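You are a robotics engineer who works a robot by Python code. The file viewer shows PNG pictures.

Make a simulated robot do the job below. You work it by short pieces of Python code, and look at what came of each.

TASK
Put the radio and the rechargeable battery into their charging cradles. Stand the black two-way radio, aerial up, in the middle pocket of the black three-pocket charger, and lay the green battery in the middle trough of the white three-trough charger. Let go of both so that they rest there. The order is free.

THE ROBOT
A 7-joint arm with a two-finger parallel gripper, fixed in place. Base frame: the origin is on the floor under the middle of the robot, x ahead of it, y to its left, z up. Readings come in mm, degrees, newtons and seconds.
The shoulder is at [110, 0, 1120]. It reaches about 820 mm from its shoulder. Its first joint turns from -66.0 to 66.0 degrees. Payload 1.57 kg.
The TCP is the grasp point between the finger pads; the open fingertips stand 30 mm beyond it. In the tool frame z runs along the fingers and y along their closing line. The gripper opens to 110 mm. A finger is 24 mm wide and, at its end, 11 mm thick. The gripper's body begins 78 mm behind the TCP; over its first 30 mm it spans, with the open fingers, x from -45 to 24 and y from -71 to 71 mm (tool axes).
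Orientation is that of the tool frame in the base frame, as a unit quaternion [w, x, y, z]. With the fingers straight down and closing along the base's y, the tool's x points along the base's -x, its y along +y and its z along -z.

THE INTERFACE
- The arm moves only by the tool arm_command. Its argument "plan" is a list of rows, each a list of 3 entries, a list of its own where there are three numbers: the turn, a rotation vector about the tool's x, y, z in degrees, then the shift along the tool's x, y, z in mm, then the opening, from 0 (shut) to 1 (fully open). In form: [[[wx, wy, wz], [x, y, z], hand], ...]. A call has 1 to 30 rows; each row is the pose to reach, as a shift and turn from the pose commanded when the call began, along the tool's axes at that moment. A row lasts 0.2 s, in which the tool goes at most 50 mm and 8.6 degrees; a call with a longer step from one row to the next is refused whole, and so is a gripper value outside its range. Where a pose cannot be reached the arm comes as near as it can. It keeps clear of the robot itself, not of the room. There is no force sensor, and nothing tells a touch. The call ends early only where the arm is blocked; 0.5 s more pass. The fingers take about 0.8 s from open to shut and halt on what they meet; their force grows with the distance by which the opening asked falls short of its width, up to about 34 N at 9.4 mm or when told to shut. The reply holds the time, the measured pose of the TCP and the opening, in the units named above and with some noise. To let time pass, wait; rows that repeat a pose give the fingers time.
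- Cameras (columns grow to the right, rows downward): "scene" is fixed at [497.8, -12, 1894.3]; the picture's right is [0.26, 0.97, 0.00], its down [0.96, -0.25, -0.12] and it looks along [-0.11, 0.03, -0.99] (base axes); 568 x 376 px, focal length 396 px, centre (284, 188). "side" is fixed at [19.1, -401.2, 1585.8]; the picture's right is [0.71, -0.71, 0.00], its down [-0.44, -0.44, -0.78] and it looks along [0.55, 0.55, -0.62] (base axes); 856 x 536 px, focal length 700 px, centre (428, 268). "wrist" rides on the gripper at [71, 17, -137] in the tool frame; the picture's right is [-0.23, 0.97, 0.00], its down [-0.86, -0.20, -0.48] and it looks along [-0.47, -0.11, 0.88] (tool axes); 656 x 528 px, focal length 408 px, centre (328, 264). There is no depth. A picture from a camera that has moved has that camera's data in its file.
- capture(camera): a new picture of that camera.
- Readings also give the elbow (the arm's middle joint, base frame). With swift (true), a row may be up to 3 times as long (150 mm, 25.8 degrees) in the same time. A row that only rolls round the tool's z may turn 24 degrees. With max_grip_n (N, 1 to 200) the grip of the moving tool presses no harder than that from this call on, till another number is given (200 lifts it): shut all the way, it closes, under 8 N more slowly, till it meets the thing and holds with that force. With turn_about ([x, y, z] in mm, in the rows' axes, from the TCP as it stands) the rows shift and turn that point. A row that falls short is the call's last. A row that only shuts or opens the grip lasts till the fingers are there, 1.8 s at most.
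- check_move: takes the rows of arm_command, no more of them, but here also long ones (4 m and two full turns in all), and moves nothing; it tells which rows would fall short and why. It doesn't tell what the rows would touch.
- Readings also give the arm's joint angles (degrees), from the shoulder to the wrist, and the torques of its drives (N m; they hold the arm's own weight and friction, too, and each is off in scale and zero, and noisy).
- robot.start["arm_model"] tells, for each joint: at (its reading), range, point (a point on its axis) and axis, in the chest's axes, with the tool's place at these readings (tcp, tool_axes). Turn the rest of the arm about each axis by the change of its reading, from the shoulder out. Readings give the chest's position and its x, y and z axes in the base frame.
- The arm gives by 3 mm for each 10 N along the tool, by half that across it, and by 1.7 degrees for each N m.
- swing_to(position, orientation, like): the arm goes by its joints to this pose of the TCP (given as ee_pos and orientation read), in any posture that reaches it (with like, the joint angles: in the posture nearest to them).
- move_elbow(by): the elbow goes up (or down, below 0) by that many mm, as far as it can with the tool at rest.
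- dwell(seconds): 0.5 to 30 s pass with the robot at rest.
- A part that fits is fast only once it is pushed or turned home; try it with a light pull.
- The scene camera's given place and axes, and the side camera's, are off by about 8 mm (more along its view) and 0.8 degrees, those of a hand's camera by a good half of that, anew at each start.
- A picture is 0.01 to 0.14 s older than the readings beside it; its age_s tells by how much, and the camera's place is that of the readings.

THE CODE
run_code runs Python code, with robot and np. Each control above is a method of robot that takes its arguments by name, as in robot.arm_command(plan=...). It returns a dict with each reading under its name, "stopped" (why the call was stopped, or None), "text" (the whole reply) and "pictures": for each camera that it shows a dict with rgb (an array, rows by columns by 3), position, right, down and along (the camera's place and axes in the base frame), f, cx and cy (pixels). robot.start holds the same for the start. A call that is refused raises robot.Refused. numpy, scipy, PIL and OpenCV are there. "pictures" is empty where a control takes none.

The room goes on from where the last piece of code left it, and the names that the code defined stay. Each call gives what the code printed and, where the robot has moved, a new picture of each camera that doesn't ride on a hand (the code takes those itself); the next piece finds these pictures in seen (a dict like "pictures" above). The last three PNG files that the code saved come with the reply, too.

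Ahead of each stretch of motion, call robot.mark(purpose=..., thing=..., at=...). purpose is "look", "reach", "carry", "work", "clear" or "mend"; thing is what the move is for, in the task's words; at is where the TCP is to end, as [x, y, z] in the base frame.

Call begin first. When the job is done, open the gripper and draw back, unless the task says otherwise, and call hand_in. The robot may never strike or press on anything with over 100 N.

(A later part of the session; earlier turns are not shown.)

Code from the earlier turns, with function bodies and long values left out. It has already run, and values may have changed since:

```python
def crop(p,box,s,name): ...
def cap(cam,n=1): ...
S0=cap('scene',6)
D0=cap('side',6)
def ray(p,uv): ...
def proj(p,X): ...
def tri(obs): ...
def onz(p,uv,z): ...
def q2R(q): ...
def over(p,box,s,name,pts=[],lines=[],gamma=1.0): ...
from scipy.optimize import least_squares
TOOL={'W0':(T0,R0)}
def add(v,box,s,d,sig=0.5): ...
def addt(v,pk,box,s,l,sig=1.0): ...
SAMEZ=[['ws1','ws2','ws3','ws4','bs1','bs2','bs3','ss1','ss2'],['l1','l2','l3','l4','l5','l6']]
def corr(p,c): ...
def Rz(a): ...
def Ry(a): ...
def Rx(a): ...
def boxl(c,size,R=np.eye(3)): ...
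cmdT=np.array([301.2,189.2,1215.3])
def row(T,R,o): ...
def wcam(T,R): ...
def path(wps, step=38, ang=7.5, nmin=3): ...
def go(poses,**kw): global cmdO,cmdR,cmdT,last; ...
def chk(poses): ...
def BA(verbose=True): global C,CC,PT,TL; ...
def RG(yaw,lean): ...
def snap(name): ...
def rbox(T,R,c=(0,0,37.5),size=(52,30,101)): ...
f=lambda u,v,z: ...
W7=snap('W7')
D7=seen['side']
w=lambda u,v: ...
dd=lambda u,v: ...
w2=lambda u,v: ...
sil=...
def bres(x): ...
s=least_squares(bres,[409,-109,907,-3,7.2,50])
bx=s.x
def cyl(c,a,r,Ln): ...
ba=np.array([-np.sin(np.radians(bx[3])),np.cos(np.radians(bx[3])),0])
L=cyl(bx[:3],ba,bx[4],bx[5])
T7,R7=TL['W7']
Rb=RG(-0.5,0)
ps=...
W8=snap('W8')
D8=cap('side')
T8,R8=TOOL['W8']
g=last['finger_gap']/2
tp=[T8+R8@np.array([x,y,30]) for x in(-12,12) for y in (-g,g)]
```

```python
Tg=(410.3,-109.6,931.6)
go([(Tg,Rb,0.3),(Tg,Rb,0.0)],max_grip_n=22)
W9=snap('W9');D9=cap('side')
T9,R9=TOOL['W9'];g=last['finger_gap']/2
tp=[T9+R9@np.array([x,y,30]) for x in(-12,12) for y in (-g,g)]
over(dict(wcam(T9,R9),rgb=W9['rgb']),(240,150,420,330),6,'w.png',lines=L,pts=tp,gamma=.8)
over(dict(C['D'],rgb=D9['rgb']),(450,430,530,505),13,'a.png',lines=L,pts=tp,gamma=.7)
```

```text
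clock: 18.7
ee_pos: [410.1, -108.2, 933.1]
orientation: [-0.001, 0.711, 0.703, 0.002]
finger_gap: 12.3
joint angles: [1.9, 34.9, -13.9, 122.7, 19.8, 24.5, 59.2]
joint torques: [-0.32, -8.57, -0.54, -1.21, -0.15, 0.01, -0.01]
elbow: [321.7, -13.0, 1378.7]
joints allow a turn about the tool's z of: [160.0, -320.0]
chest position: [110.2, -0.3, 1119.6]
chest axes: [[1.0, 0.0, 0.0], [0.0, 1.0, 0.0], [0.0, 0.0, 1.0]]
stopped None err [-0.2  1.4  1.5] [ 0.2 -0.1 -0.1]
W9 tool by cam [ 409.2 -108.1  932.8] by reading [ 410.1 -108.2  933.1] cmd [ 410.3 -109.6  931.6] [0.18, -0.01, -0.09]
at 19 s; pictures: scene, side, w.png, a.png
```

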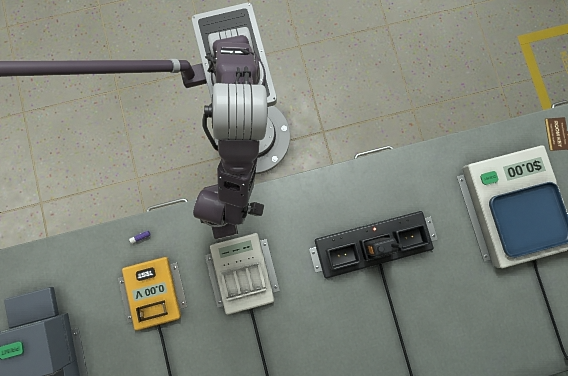

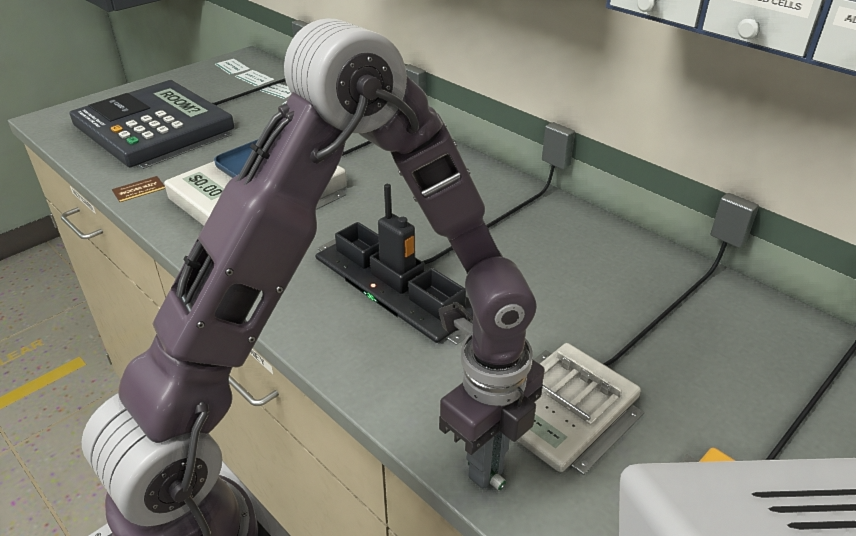

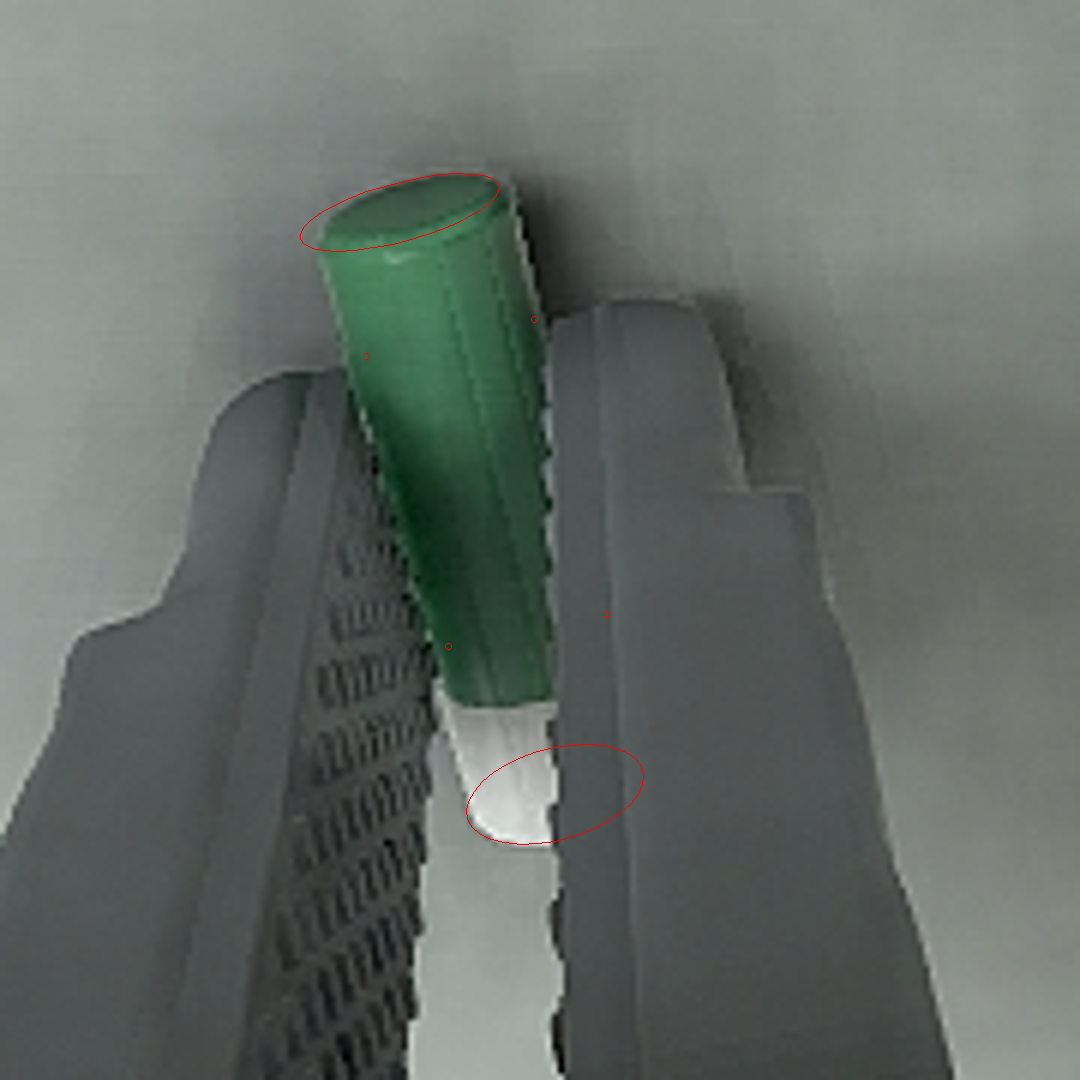

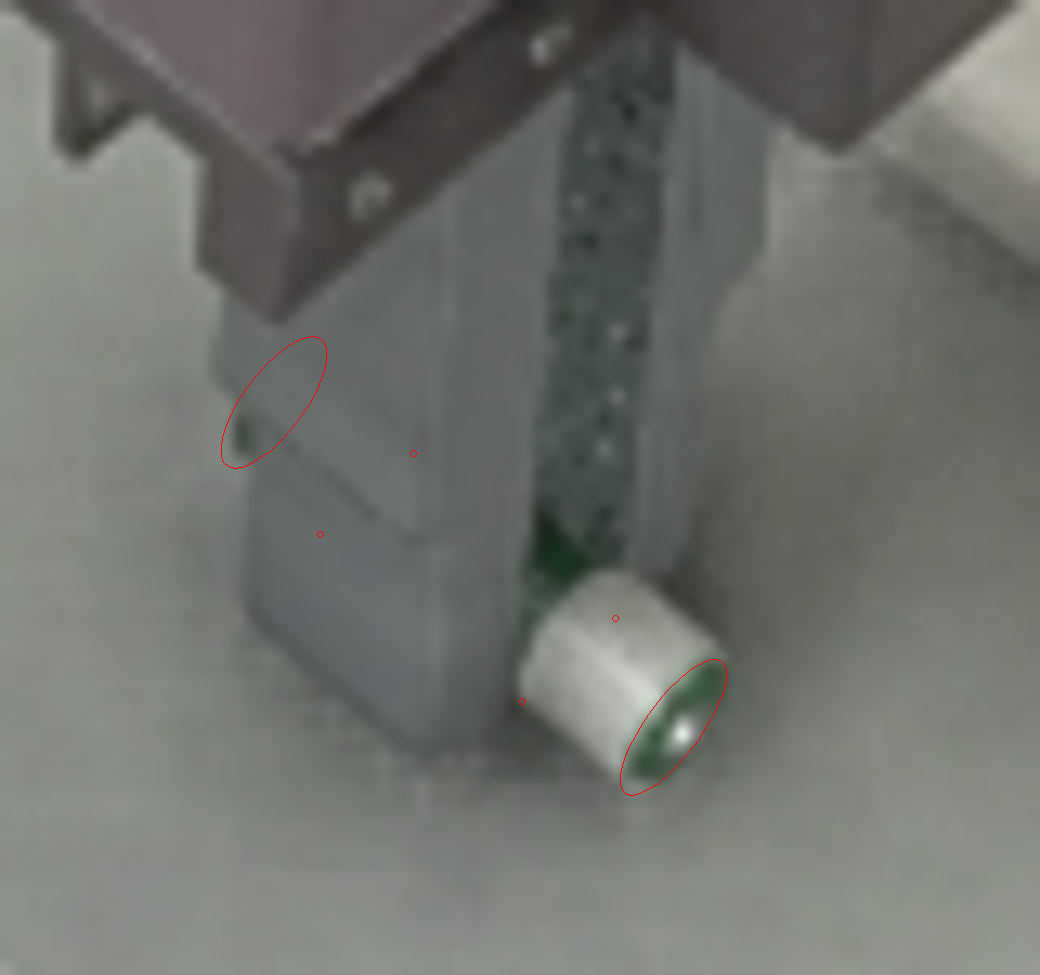

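```python
Rf=RG(-90,0)
ps=path([((413,-109.5,958),RG(-4,0),0),((450,-109.5,990),RG(-28,0),0),((530,-109.5,996),RG(-72,0),0),((566,-109.5,984),RG(-88.5,0),0),((572.5,-109.5,973),Rf,0)],step=24,ang=7.5)
chk(ps)
for T,Rr,o in ps: print(T,np.degrees(np.arctan2(Rr[1,0],Rr[0,0])).round(1))
robot.mark(purpose='carry',thing='green battery',at=[572,-109,953])
go(ps)
W10=snap('W10');D10=cap('side')
over(W10,(128,60,528,360),3,'w.png',gamma=1)
over(D10,(515,330,645,440),9,'a.png',gamma=1)
```

```text
15 every row is in reach
[ 411.  -109.5  944.5] 88.3
[ 414.6 -109.5  962.7] 84.5
[ 423.7 -109.5  975.4] 78.0
[ 436.6 -109.5  985. ] 70.1
[ 449.6 -109.5  989.9] 62.3
[ 461.5 -109.5  991.7] 55.2
[ 473.7 -109.5  993.2] 48.0
[ 486.4 -109.5  994.4] 40.9
[ 499.4 -109.5  995.2] 33.8
[ 512.9 -109.5  995.8] 26.7
[ 526.9 -109.5  996. ] 19.6
[ 542.1 -109.5  994.5] 11.8
[ 558.4 -109.5  988.6] 4.2
[ 568.6 -109.5  980.8] 0.8
[ 572.5 -109.5  973. ] 0.0
clock: 22.2
ee_pos: [571.0, -109.1, 972.1]
orientation: [0.001, 1.0, 0.0, -0.002]
finger_gap: 0.0
joint angles: [-10.3, 54.0, -37.5, 74.1, 33.4, 63.0, 149.2]
joint torques: [-0.67, -12.28, -1.97, -2.25, -0.36, -0.11, -0.04]
elbow: [392.1, 36.9, 1299.0]
joints allow a turn about the tool's z of: [30.0, -360.0]
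chest position: [110.2, -0.3, 1119.6]
chest axes: [[1.0, 0.0, 0.0], [0.0, 1.0, 0.0], [0.0, 0.0, 1.0]]
stopped None err [-1.5  0.4 -0.9] [-0.1  0.2 -0. ]
W10 tool by cam [ 570.5 -108.5  973.2] by reading [ 571.  -109.1  972.1] cmd [ 572.5 -109.5  973. ] [-0.11, 0.29, 0.29]
at 22 s; pictures: scene, side, w.png, a.png
```

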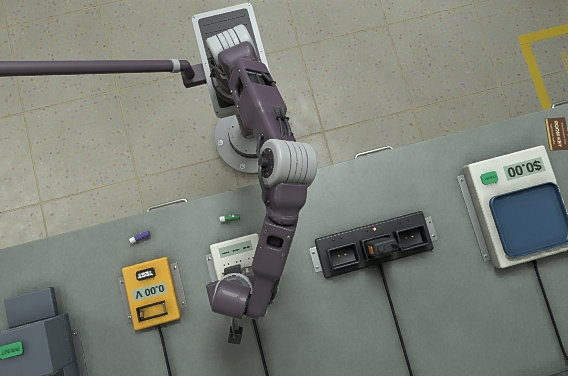

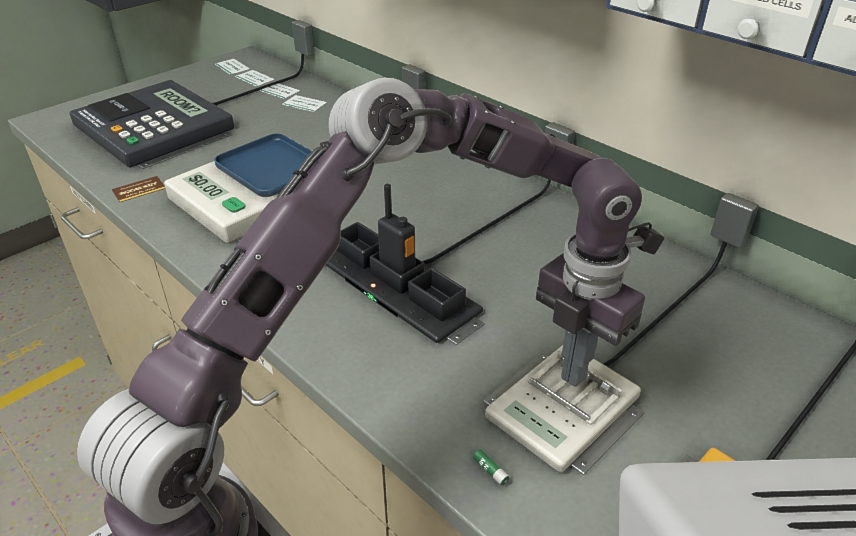

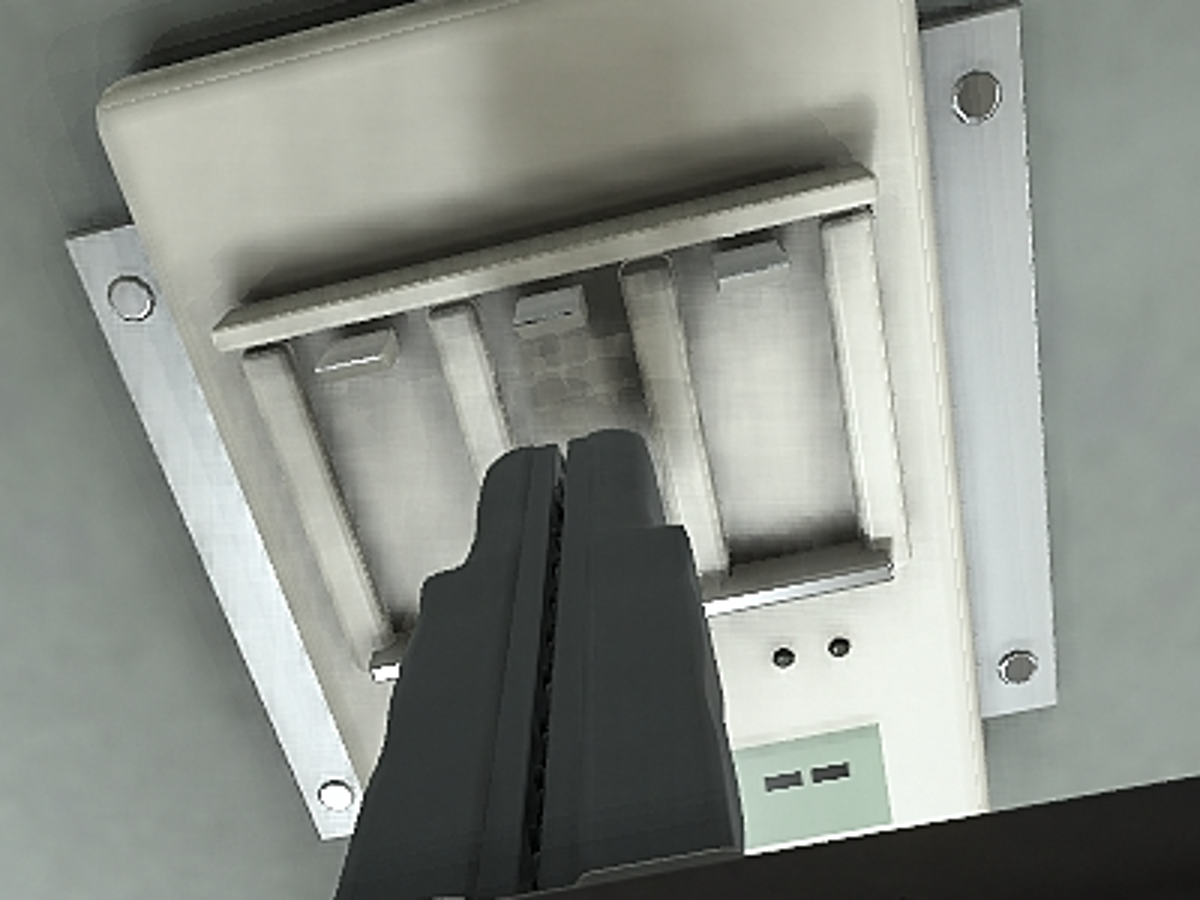

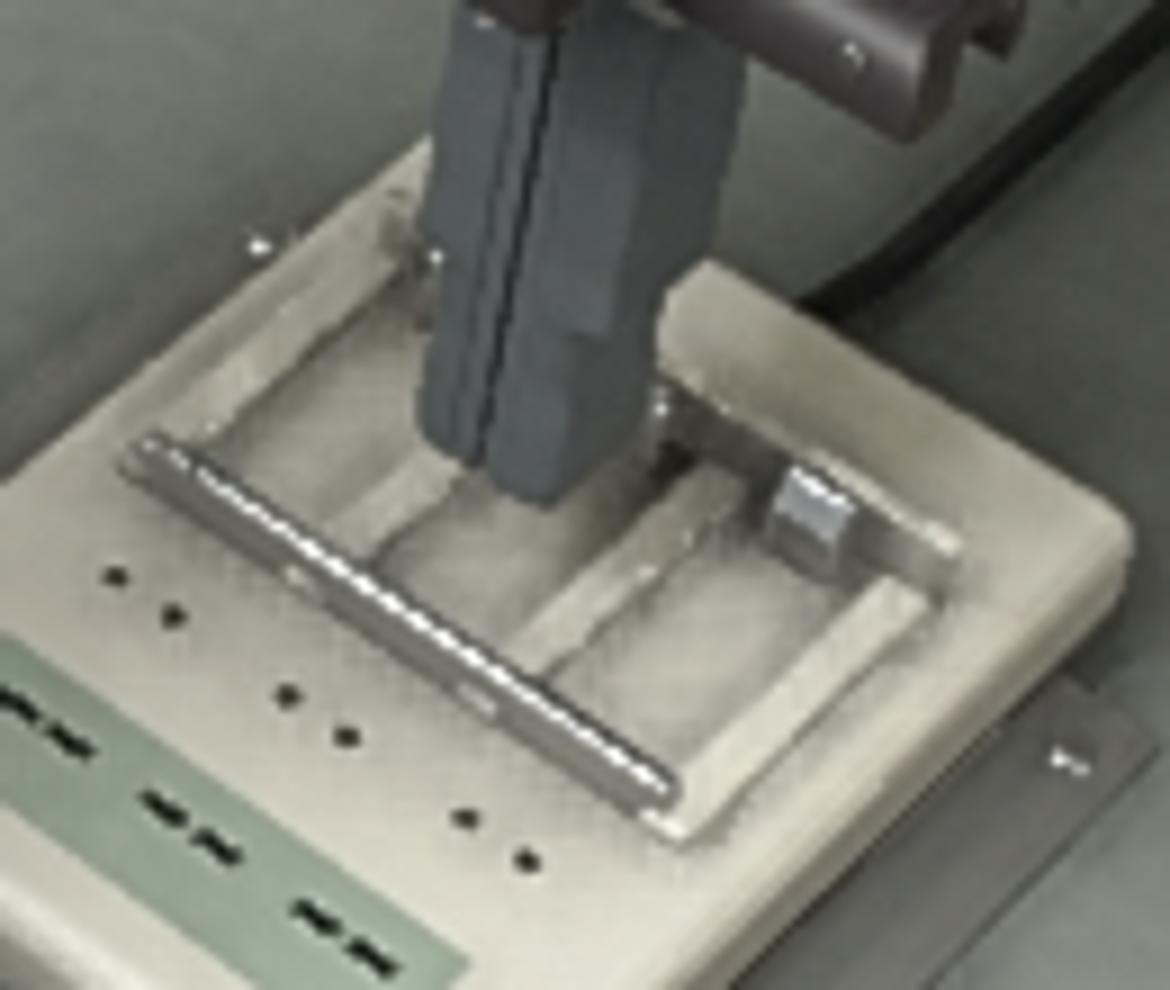

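```python
S10=cap('scene')
add('W10',(128,60),3,{'ws2':(976,97),'ws4':(131,298),'ws1':(1017,667),'ws3':(336,796),'led1':(839,648),'led2':(784,657)},.35)
BA(('led','ws','bat','pin'))
for k in ('W7','W8','W9','W10'): print(k,TL[k][0])
T10,R10=TL['W10']
fin=lambda T,R,g:boxl(T+R@[0,g+5.5,15],(24,11,30),R)+boxl(T+R@[0,-g-5.5,15],(24,11,30),R)
over(dict(C['D'],rgb=D10['rgb']),(460,440,525,500),14,'a.png',lines=L,gamma=.9)
over(dict(C['D'],rgb=D9['rgb']),(460,450,515,500),18,'b.png',lines=fin(*TL['W9'],7.2),gamma=.6)
over(dict(C['D'],rgb=D10['rgb']),(550,345,600,395),18,'c.png',lines=fin(T10,R10,0),gamma=.7)
```

```text
cost 32.70083507370355 n 182
[[ 7.16 -5.14 11.28  0.21  0.81 -0.3 ]
 [ 0.49  1.56 -3.54  0.36  0.12 -0.23]
 [ 3.41 -0.37  1.79 -0.03 -0.06 -0.2 ]]
[[2.31 2.44 2.16 0.15 0.14 0.15]
 [2.59 2.4  2.07 0.15 0.16 0.12]
 [0.6  0.63 0.71 0.14 0.13 0.15]]
[[-0.37 -0.2   0.36 -0.02 -0.01  0.01]
 [-0.2  -0.07  0.08 -0.02  0.03 -0.04]
 [-0.21 -0.17 -0.26  0.05  0.01 -0.  ]
 [ 0.    0.    0.    0.   -0.   -0.  ]
 [-0.    0.    0.   -0.   -0.    0.  ]
 [ 1.01 -0.29  0.   -0.01 -0.03  0.  ]
 [-0.    0.    0.   -0.    0.   -0.  ]
 [ 0.37  0.03  0.42  0.    0.01  0.17]
 [-0.   -0.    0.    0.   -0.    0.  ]
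 [ 0.   -0.    0.   -0.   -0.   -0.  ]
 [-0.31  0.59 -0.51 -0.02  0.02 -0.11]]
bat [ 409.  -109.5  907.2] [0.9 0.8 1.3] [('S', 0.2), ('D', 0.1), ('W0', 0.2)]
led1 [ 525.9 -144.1  920.9] [0.7 0.7 1. ] [('W7', 0.1), ('D', 0.2), ('S', 0.1), ('W10', 0.1)]
led2 [ 526.  -134.3  920.7] [0.7 0.7 1. ] [('W7', 0.1), ('D', 0.2), ('S', 0.0), ('W10', 0.1)]
led3 [ 525.9 -114.3  920.7] [0.7 0.7 1. ] [('S', 0.1), ('D', 0.3), ('W7', 0.1)]
led4 [ 525.8 -104.3  920.8] [0.7 0.7 1. ] [('S', 0.1), ('D', 0.1), ('W7', 0.0)]
led5 [525.8 -84.3 920.8] [0.6 0.6 1. ] [('W7', 0.1), ('D', 0.3), ('S', 0.1)]
led6 [525.8 -74.2 920.7] [0.6 0.6 1. ] [('W1', 0.2), ('S', 0.0), ('D', 0.1), ('W7', 0.1)]
pin1 [575.6 127.  915.7] [0.7 0.6 1.1] [('W1', 0.1), ('S', 0.1), ('W2', 0.1)]
pin2 [575.7 142.9 915.7] [0.7 0.6 1.1] [('W1', 0.3), ('S', 0.2), ('W2', 0.2)]
pin3 [575.6 211.7 915.7] [0.8 0.7 1.2] [('W1', 0.1), ('S', 0.4)]
pin4 [575.8 227.7 915.7] [0.8 0.7 1.2] [('W1', 0.1), ('S', 0.3)]
ws1 [ 502.2 -178.9  902.5] [0.8 0.8 1.1] [('S', 0.3), ('D', 0.9), ('W10', 0.2)]
ws2 [ 608.  -179.3  902.7] [0.8 0.8 1.1] [('S', 0.4), ('D', 0.1), ('W10', 0.0)]
ws3 [502.6 -39.4 902.8] [0.6 0.6 1.1] [('S', 0.3), ('D', 1.1), ('W1', 0.2), ('W7', 0.8), ('W10', 0.1)]
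ws4 [608.3 -39.9 902.9] [0.6 0.7 1. ] [('S', 0.5), ('D', 1.1), ('W1', 0.2), ('W2', 0.4), ('W7', 0.5), ('W10', 0.1)]
[('W0', [0.7, -1.4]), ('W0', [1.5, 1.2]), ('W0', [-1.1, -1.2]), ('W0', [0.3, 2.6]), ('D', [-0.0, -0.2]), ('D', [0.1, 0.0]), ('S', [0.9, -0.2]), ('D', [-0.6, 0.2]), ('D', [0.0, 0.3]), ('D', [-0.6, -0.3]), ('D', [0.1, 0.1])]
W7 [ 439.6  -86.7 1012.5]
W8 [ 407.4 -107.2  934.4]
W9 [ 409.6 -108.1  932.9]
W10 [ 570.4 -108.2  972.2]
at 22 s; pictures: a.png, b.png, c.png
```

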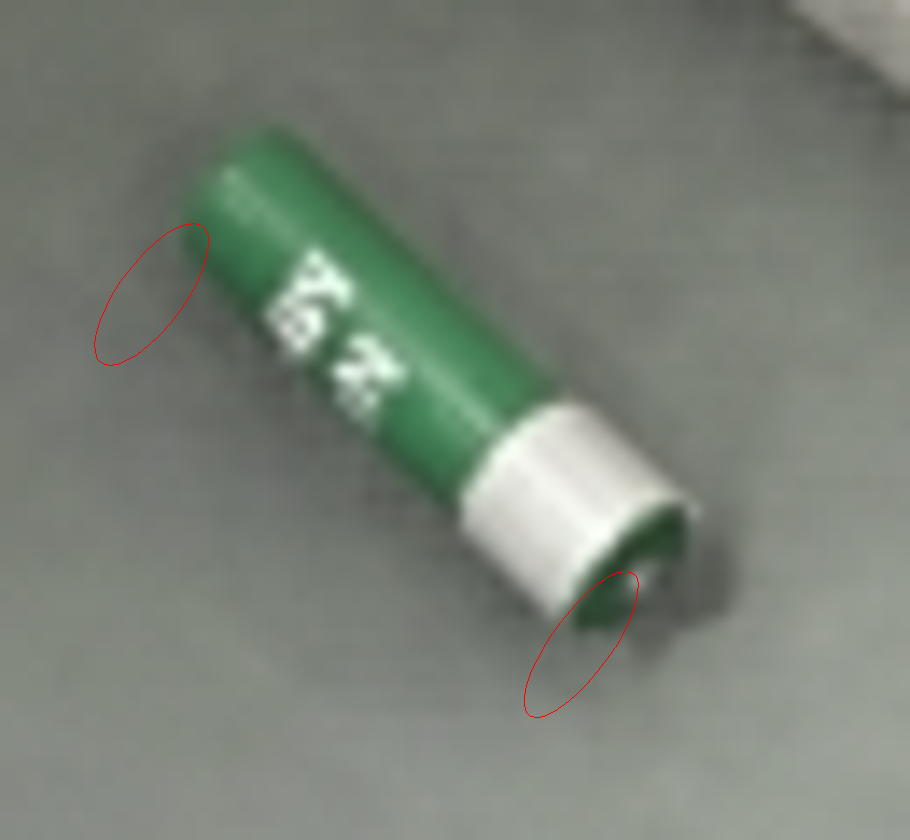

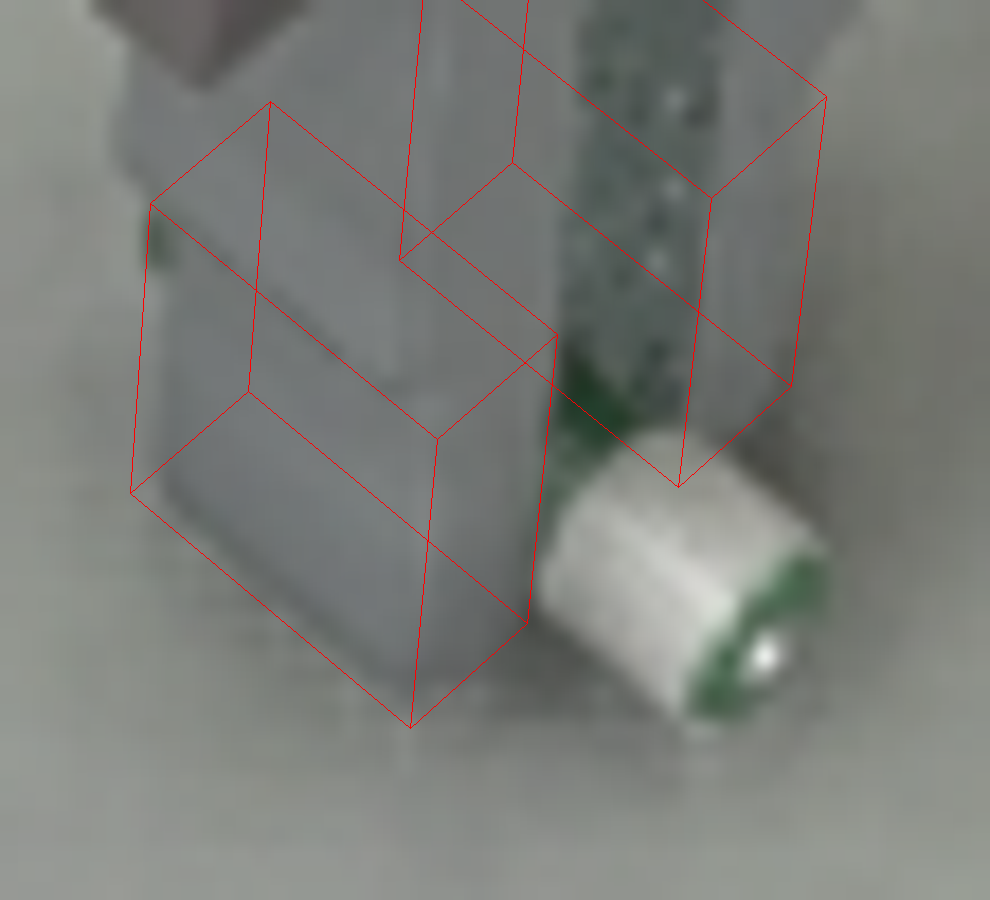

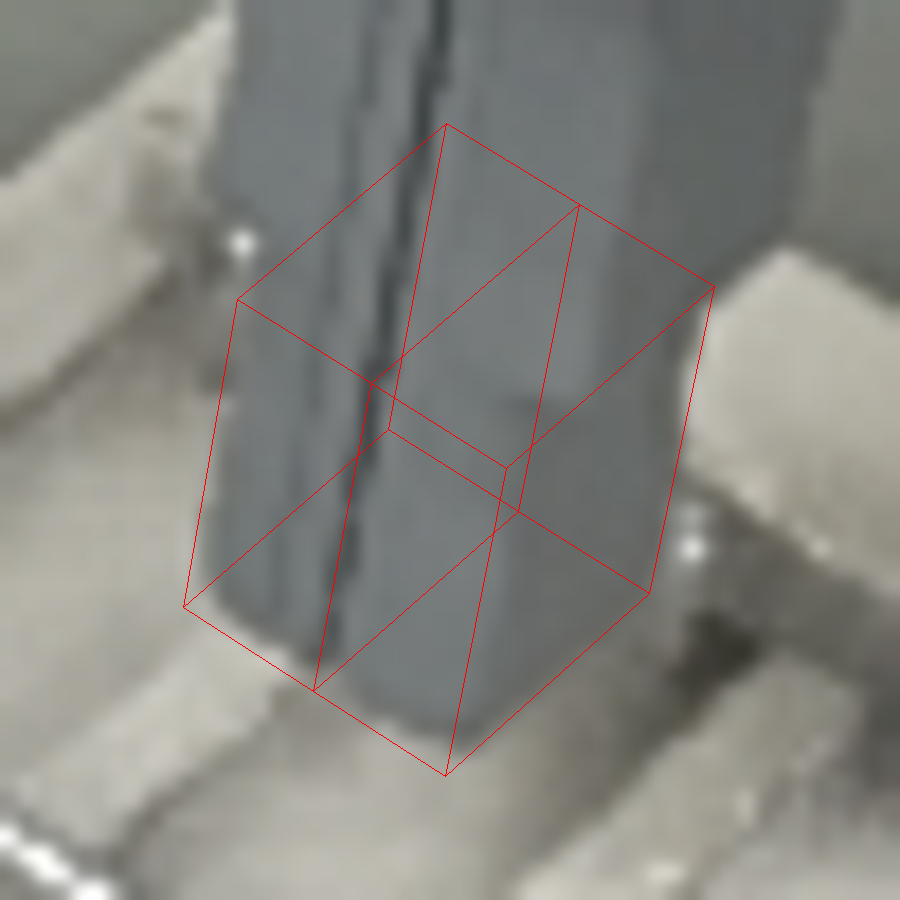

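```python
over(W10,(260,130,400,200),9,'a.png',gamma=1)
over(W10,(340,215,450,295),10,'b.png',gamma=1)
over(dict(C['S'],rgb=S10['rgb']),(212,203,248,231),24,'c.png',gamma=.9)
```

```text
at 22 s; pictures: a.png, b.png, c.png
```

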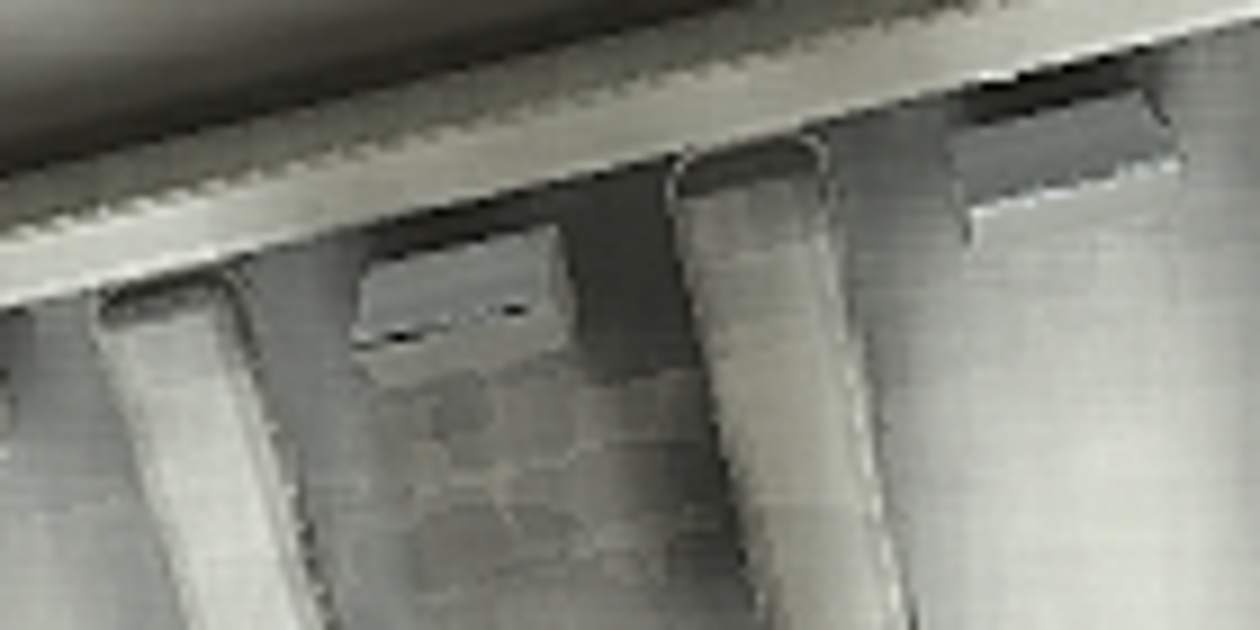

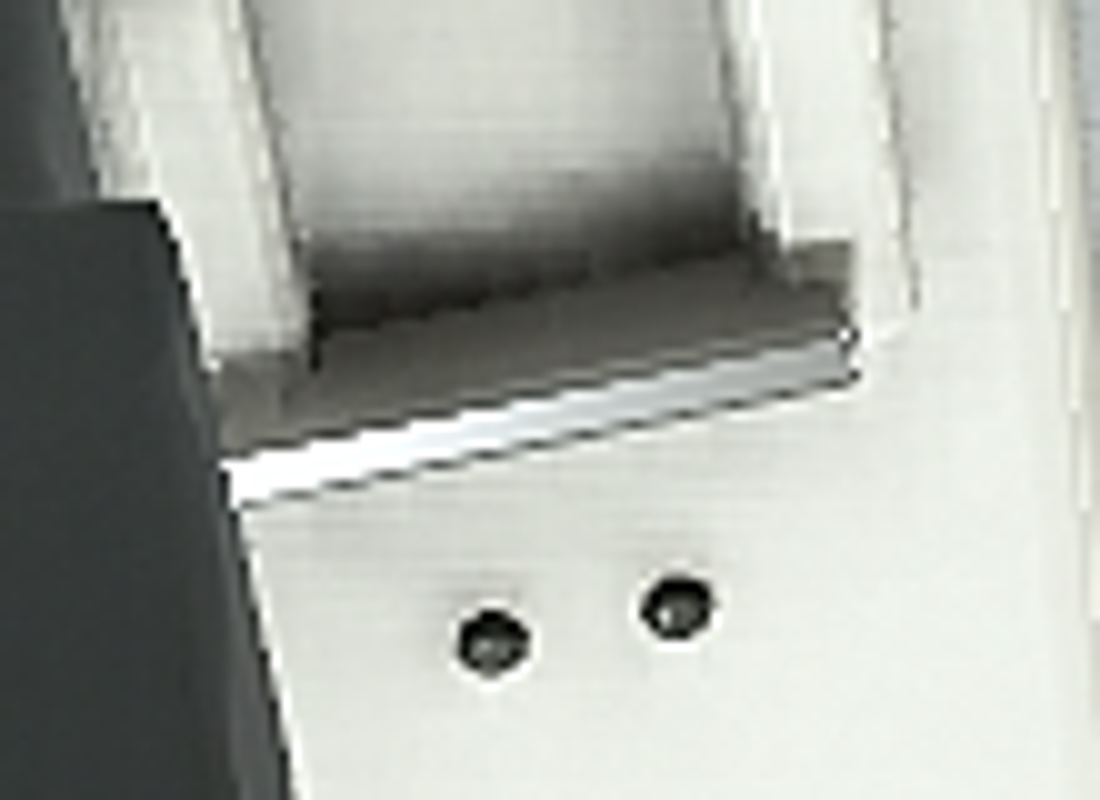

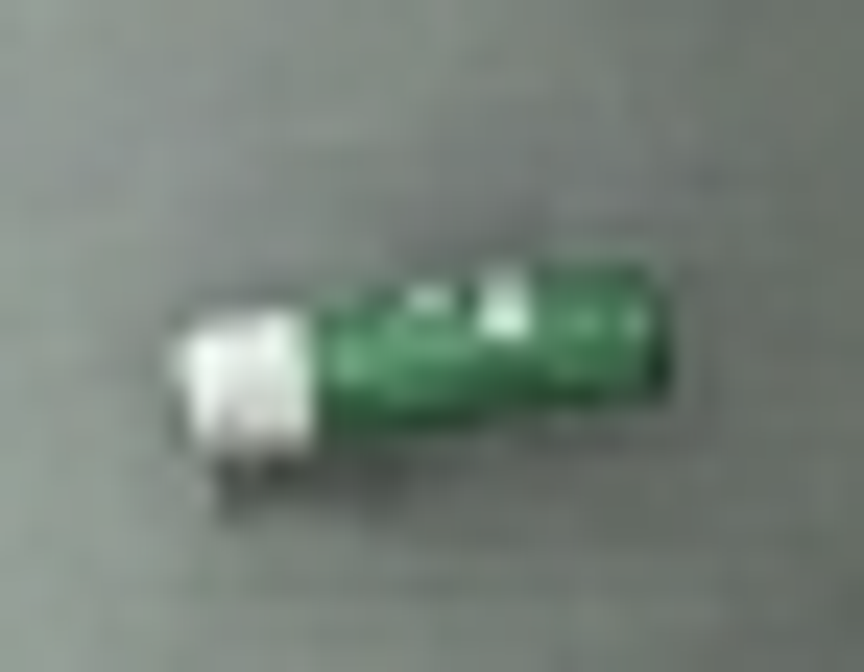

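```python
w=lambda u,v:(C['W7'],(456+u/6,30+v/6)); dd=lambda u,v:(C['D'],(515+u/11,340+v/11))
wa=lambda u,v:(C['W10'],(260+u/9,130+v/9)); wb=lambda u,v:(C['W10'],(340+u/10,215+v/10))
for n,o in {'sp top+':[w(1036,690),wa(356,345)],'sp top-':[w(1032,802),wa(570,298)],
 'knee+':[w(957,690),wa(380,390)],'knee-':[w(955,795),wa(572,345)],
 'rib2 far-':[w(992,587),wa(218,292)],'rib3 far+':[w(975,835),wa(685,200)],
 'bar- inner top':[w(418,1315),wb(850,330)],'bar- outer top':[w(385,1325),wb(857,378)]}.items(): print(n,*tri(o))
for z in (919.5,920,920.5): print('bar foot',z,onz(*wb(530,290),z))
for z in (923,924,925): print('bar/rib',z,onz(*wb(265,355),z))
for z in (927,928,929): print('bar top',z,onz(*wb(530,398),z),onz(*wb(530,447),z))
Dn=cap('side');print(np.abs(Dn['rgb'][440:500,460:525]-D10['rgb'][440:500,460:525]).max())
# battery
zc=906.9
e1=onz(C['D'],(460+632/14,440+568/14),zc);print('+ end',e1)
m1=onz(C['D'],(460+(290+190)/2/14,440+(130+250)/2/14),zc);m2=onz(C['D'],(460+(555+462)/2/14,440+(400+515)/2/14),zc);print(m1,m2,np.degrees(np.arctan2(-(m1-e1)[0],(m1-e1)[1])))
s1=onz(C['S'],(212+185/24,203+388/24),zc);s2=onz(C['S'],(212+660/24,203+330/24),zc);print(s1,s2,np.degrees(np.arctan2(-(s2-s1)[0],(s2-s1)[1])))
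```

```text
sp top+ [ 597.7 -104.4  933.5] [0.4, 0.4]
sp top- [ 597.7 -114.7  933.7] [0.7, 0.7]
knee+ [ 594.  -104.4  928.8] [0.4, 0.4]
knee- [ 594.2 -114.1  929. ] [0.5, 0.5]
rib2 far- [599.3 -97.5 924.4] [0.2, 0.2]
rib3 far+ [ 598.8 -120.7  924.4] [0.7, 0.7]
bar- inner top [ 545.3 -153.3  929.8] [0.2, 0.2]
bar- outer top [ 542.3 -153.6  929.5] [0.0, 0.0]
bar foot 919.5 [ 545.5 -139.4  919.5]
bar foot 920 [ 545.7 -139.3  920. ]
bar foot 920.5 [ 546.  -139.3  920.5]
bar/rib 923 [ 546.7 -125.6  923. ]
bar/rib 924 [ 547.2 -125.6  924. ]
bar/rib 925 [ 547.7 -125.6  925. ]
bar top 927 [ 543.4 -138.   927. ] [ 540.7 -137.6  927. ]
bar top 928 [ 544.  -137.9  928. ] [ 541.3 -137.5  928. ]
bar top 929 [ 544.5 -137.9  929. ] [ 541.8 -137.5  929. ]
4.0
+ end [ 416.9 -130.8  906.9]
[421.9 -83.5 906.9] [ 417.8 -116.8  906.9] -6.078160378956923
[ 415.7 -131.5  906.9] [422.1 -83.1 906.9] -7.634177545293556
at 22 s; pictures: none, as the robot has not moved
```

```python
Rb=RG(-6.8,0)
ab=np.array([np.sin(np.radians(6.8)),np.cos(np.radians(6.8)),0])
bc=np.array([419.4,-107.2,906.9]);G=bc+ab*3
ps=path([((545,-109,984),RG(-76,0),0.2),((462,-106,984),RG(-28,0),0.3),((426,-104.5,964),RG(-9,0),0.3),((G[0]+.5,G[1],940),Rb,0.3)],step=26,ang=7.6)+[((G[0]+.5,G[1],934),Rb,0.3),((G[0]+.5,G[1],931),Rb,0.3)]
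chk(ps)
for T,Rr,o in ps: print(T,np.degrees(np.arctan2(Rr[1,0],Rr[0,0])).round(1),round(o,2))
robot.mark(purpose='mend',thing='green battery',at=[float(G[0]),float(G[1]),930])
go(ps)
W11=snap('W11');D11=cap('side')
T11,R11=TOOL['W11'];g=last['finger_gap']/2
L=cyl(bc,ab,7,47.5)
tp=[T11+R11@np.array([x,y,30]) for x in(-12,12) for y in (-g,g)]
over(dict(wcam(T11,R11),rgb=W11['rgb']),(240,150,420,330),6,'w.png',lines=L,pts=tp,gamma=.8)
over(dict(C['D'],rgb=D11['rgb']),(450,425,530,500),13,'a.png',lines=L,pts=tp,gamma=.7)
```

```text
16 every row is in reach
[ 565.5 -109.4  976.6] 3.5 0.06
[ 551.6 -109.1  982.9] 10.5 0.17
[ 538.6 -108.8  984. ] 17.5 0.21
[ 526.2 -108.5  984. ] 24.5 0.24
[ 514.2 -108.1  984. ] 31.5 0.26
[ 502.4 -107.6  984. ] 38.5 0.28
[ 490.7 -107.2  984. ] 45.5 0.29
[ 478.8 -106.7  984. ] 52.5 0.3
[ 466.5 -106.2  984. ] 59.5 0.3
[ 453.  -105.6  982.6] 67.0 0.3
[ 438.  -105.   975.6] 75.1 0.3
[ 426.5 -104.5  964.8] 80.8 0.3
[ 421.7 -104.3  949.7] 82.7 0.3
[ 420.3 -104.2  940. ] 83.2 0.3
(np.float64(420.25521190491946), np.float64(-104.2211034756804), 934) 83.2 0.3
(np.float64(420.25521190491946), np.float64(-104.2211034756804), 931) 83.2 0.3
clock: 25.9
ee_pos: [419.6, -105.3, 930.8]
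orientation: [-0.001, 0.749, 0.662, 0.002]
finger_gap: 31.9
joint angles: [-0.8, 36.4, -16.5, 120.4, 23.0, 26.2, 63.5]
joint torques: [-0.44, -9.18, -0.79, -1.09, -0.18, -0.02, -0.01]
elbow: [328.6, -3.1, 1376.3]
joints allow a turn about the tool's z of: [150.0, -320.0]
chest position: [110.2, -0.3, 1119.6]
chest axes: [[1.0, 0.0, 0.0], [0.0, 1.0, 0.0], [0.0, 0.0, 1.0]]
stopped None err [-0.7 -1.1 -0.2] [ 0.2 -0.1 -0.3]
W11 tool by cam [ 418.6 -103.4  930.2] by reading [ 419.6 -105.3  930.8] cmd [ 420.3 -104.2  931. ] [0.12, -0.09, 0.01]
at 26 s; pictures: scene, side, w.png, a.png
```

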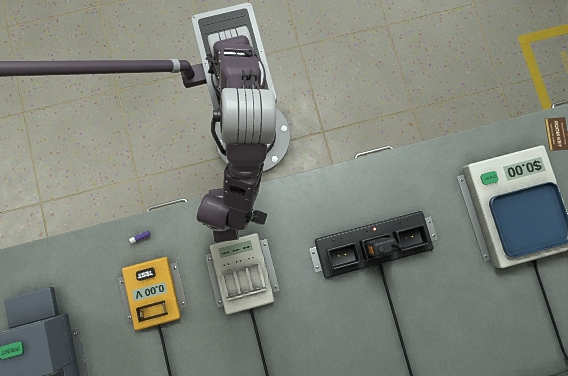

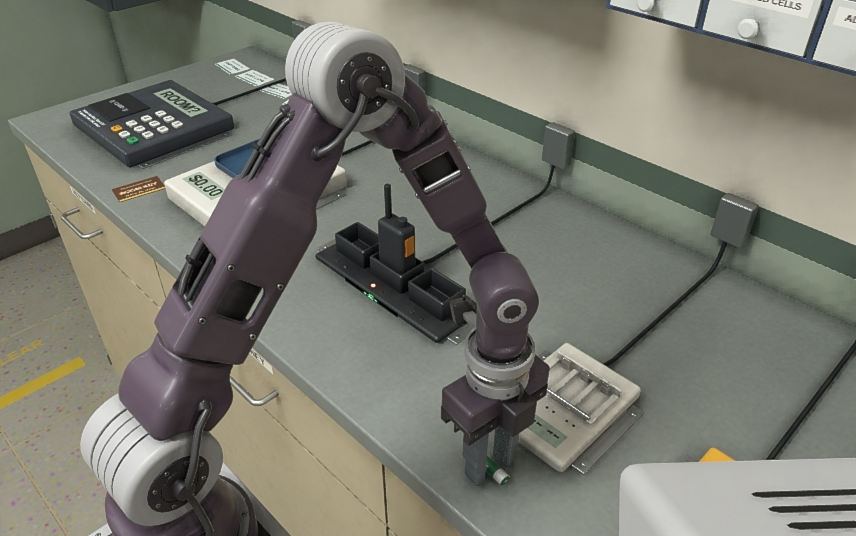

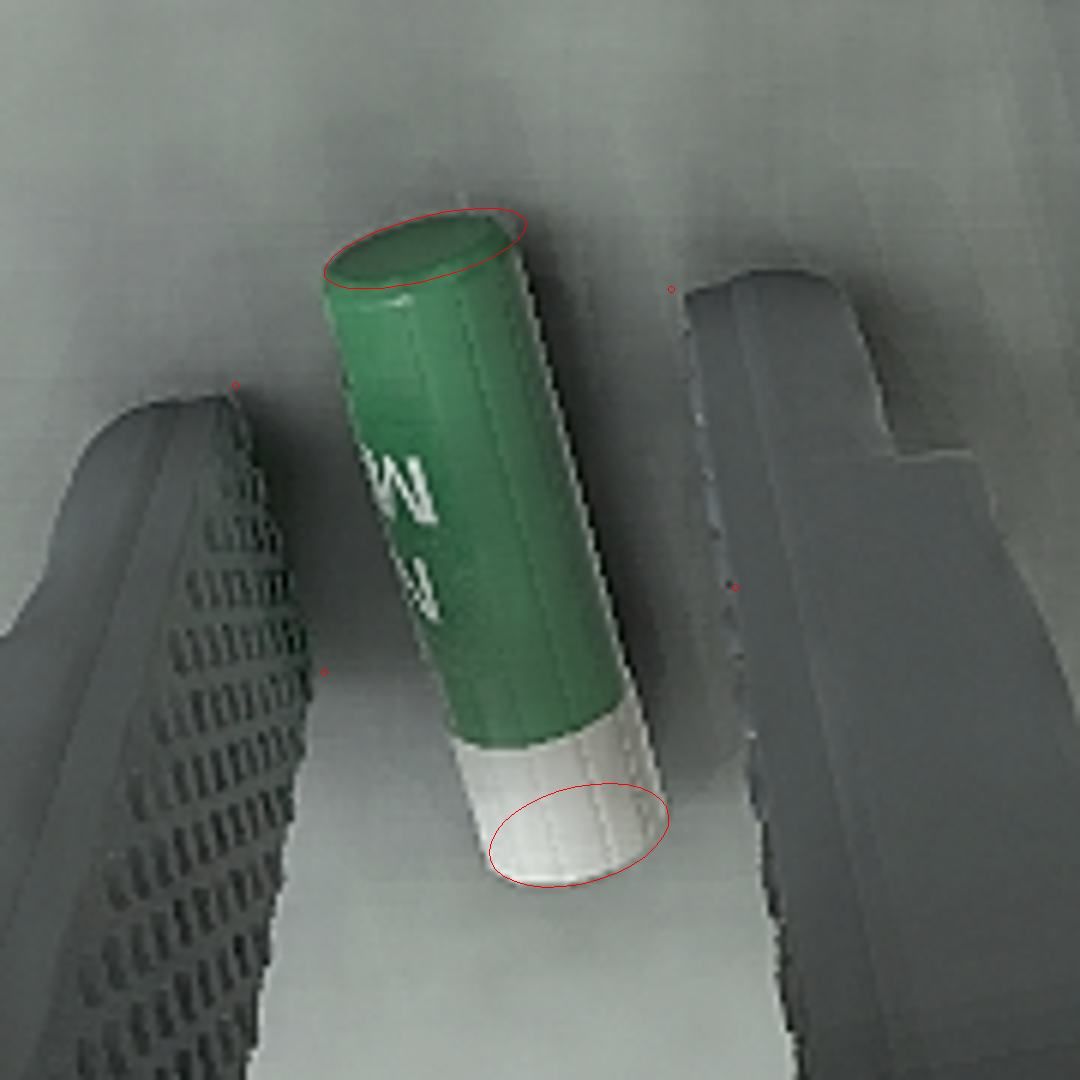

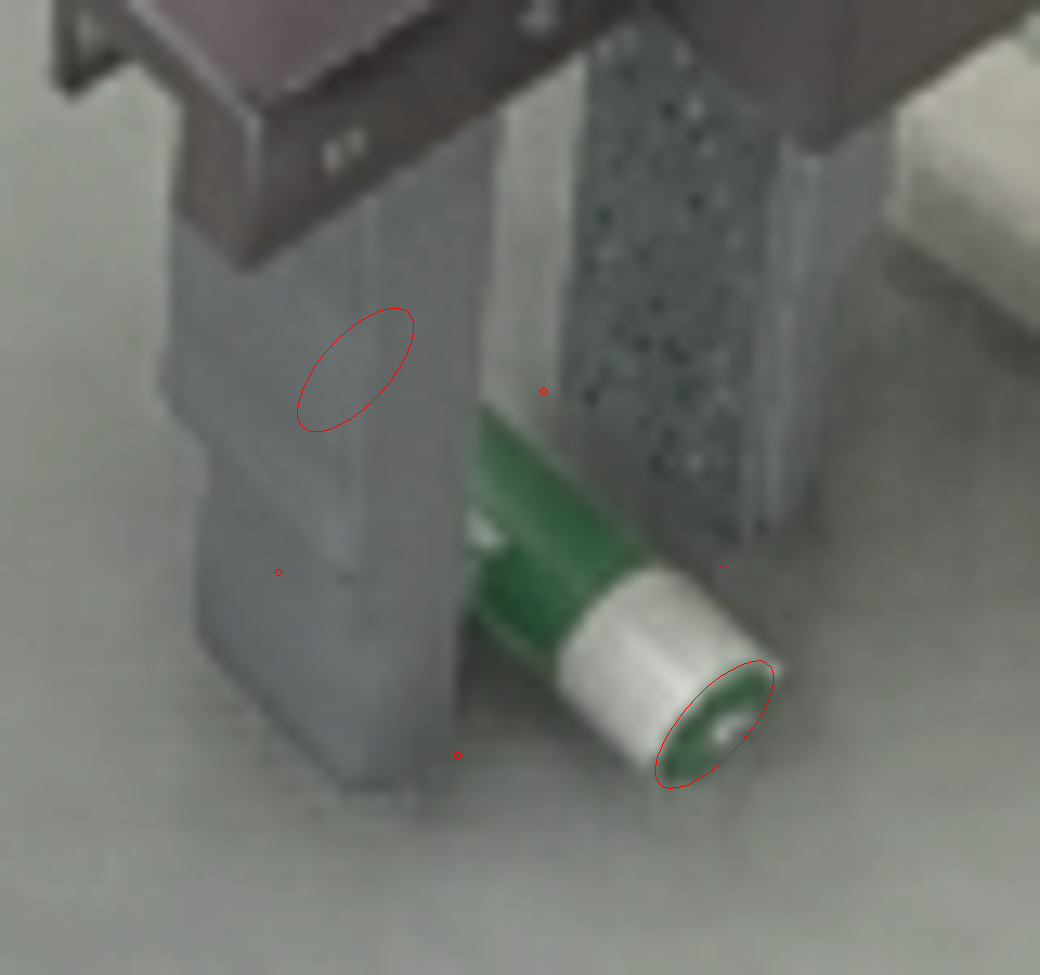

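```python
Tg=cmdT+[0,0,-1.4]
go([(Tg,Rb,0.3),(Tg,Rb,0.0)],max_grip_n=14)
W12=snap('W12');D12=cap('side')
T12,R12=TOOL['W12'];g=last['finger_gap']/2
tp=[T12+R12@np.array([x,y,30]) for x in(-12,12) for y in (-g,g)]
over(dict(wcam(T12,R12),rgb=W12['rgb']),(240,150,420,330),6,'w.png',lines=L,pts=tp,gamma=.8)
over(dict(C['D'],rgb=D12['rgb']),(450,425,530,500),13,'a.png',lines=L,pts=tp,gamma=.7)
```

```text
clock: 28.2
ee_pos: [418.9, -105.1, 929.4]
orientation: [0.0, 0.749, 0.662, -0.001]
finger_gap: 13.1
joint angles: [-1.0, 36.6, -16.7, 120.3, 22.9, 26.1, 63.7]
joint torques: [-0.29, -7.87, -0.55, -0.91, -0.16, -0.09, -0.01]
elbow: [332.2, -2.9, 1374.2]
joints allow a turn about the tool's z of: [150.0, -320.0]
chest position: [110.2, -0.3, 1119.6]
chest axes: [[1.0, 0.0, 0.0], [0.0, 1.0, 0.0], [0.0, 0.0, 1.0]]
stopped None err [-1.4 -0.9 -0.2] [-0.1  0.1 -0.3]
W12 tool by cam [ 418.5 -105.2  929.6] by reading [ 418.9 -105.1  929.4] cmd [ 420.3 -104.2  929.6] [-0.05, -0.05, -0.09]
at 28 s; pictures: scene, side, w.png, a.png
```

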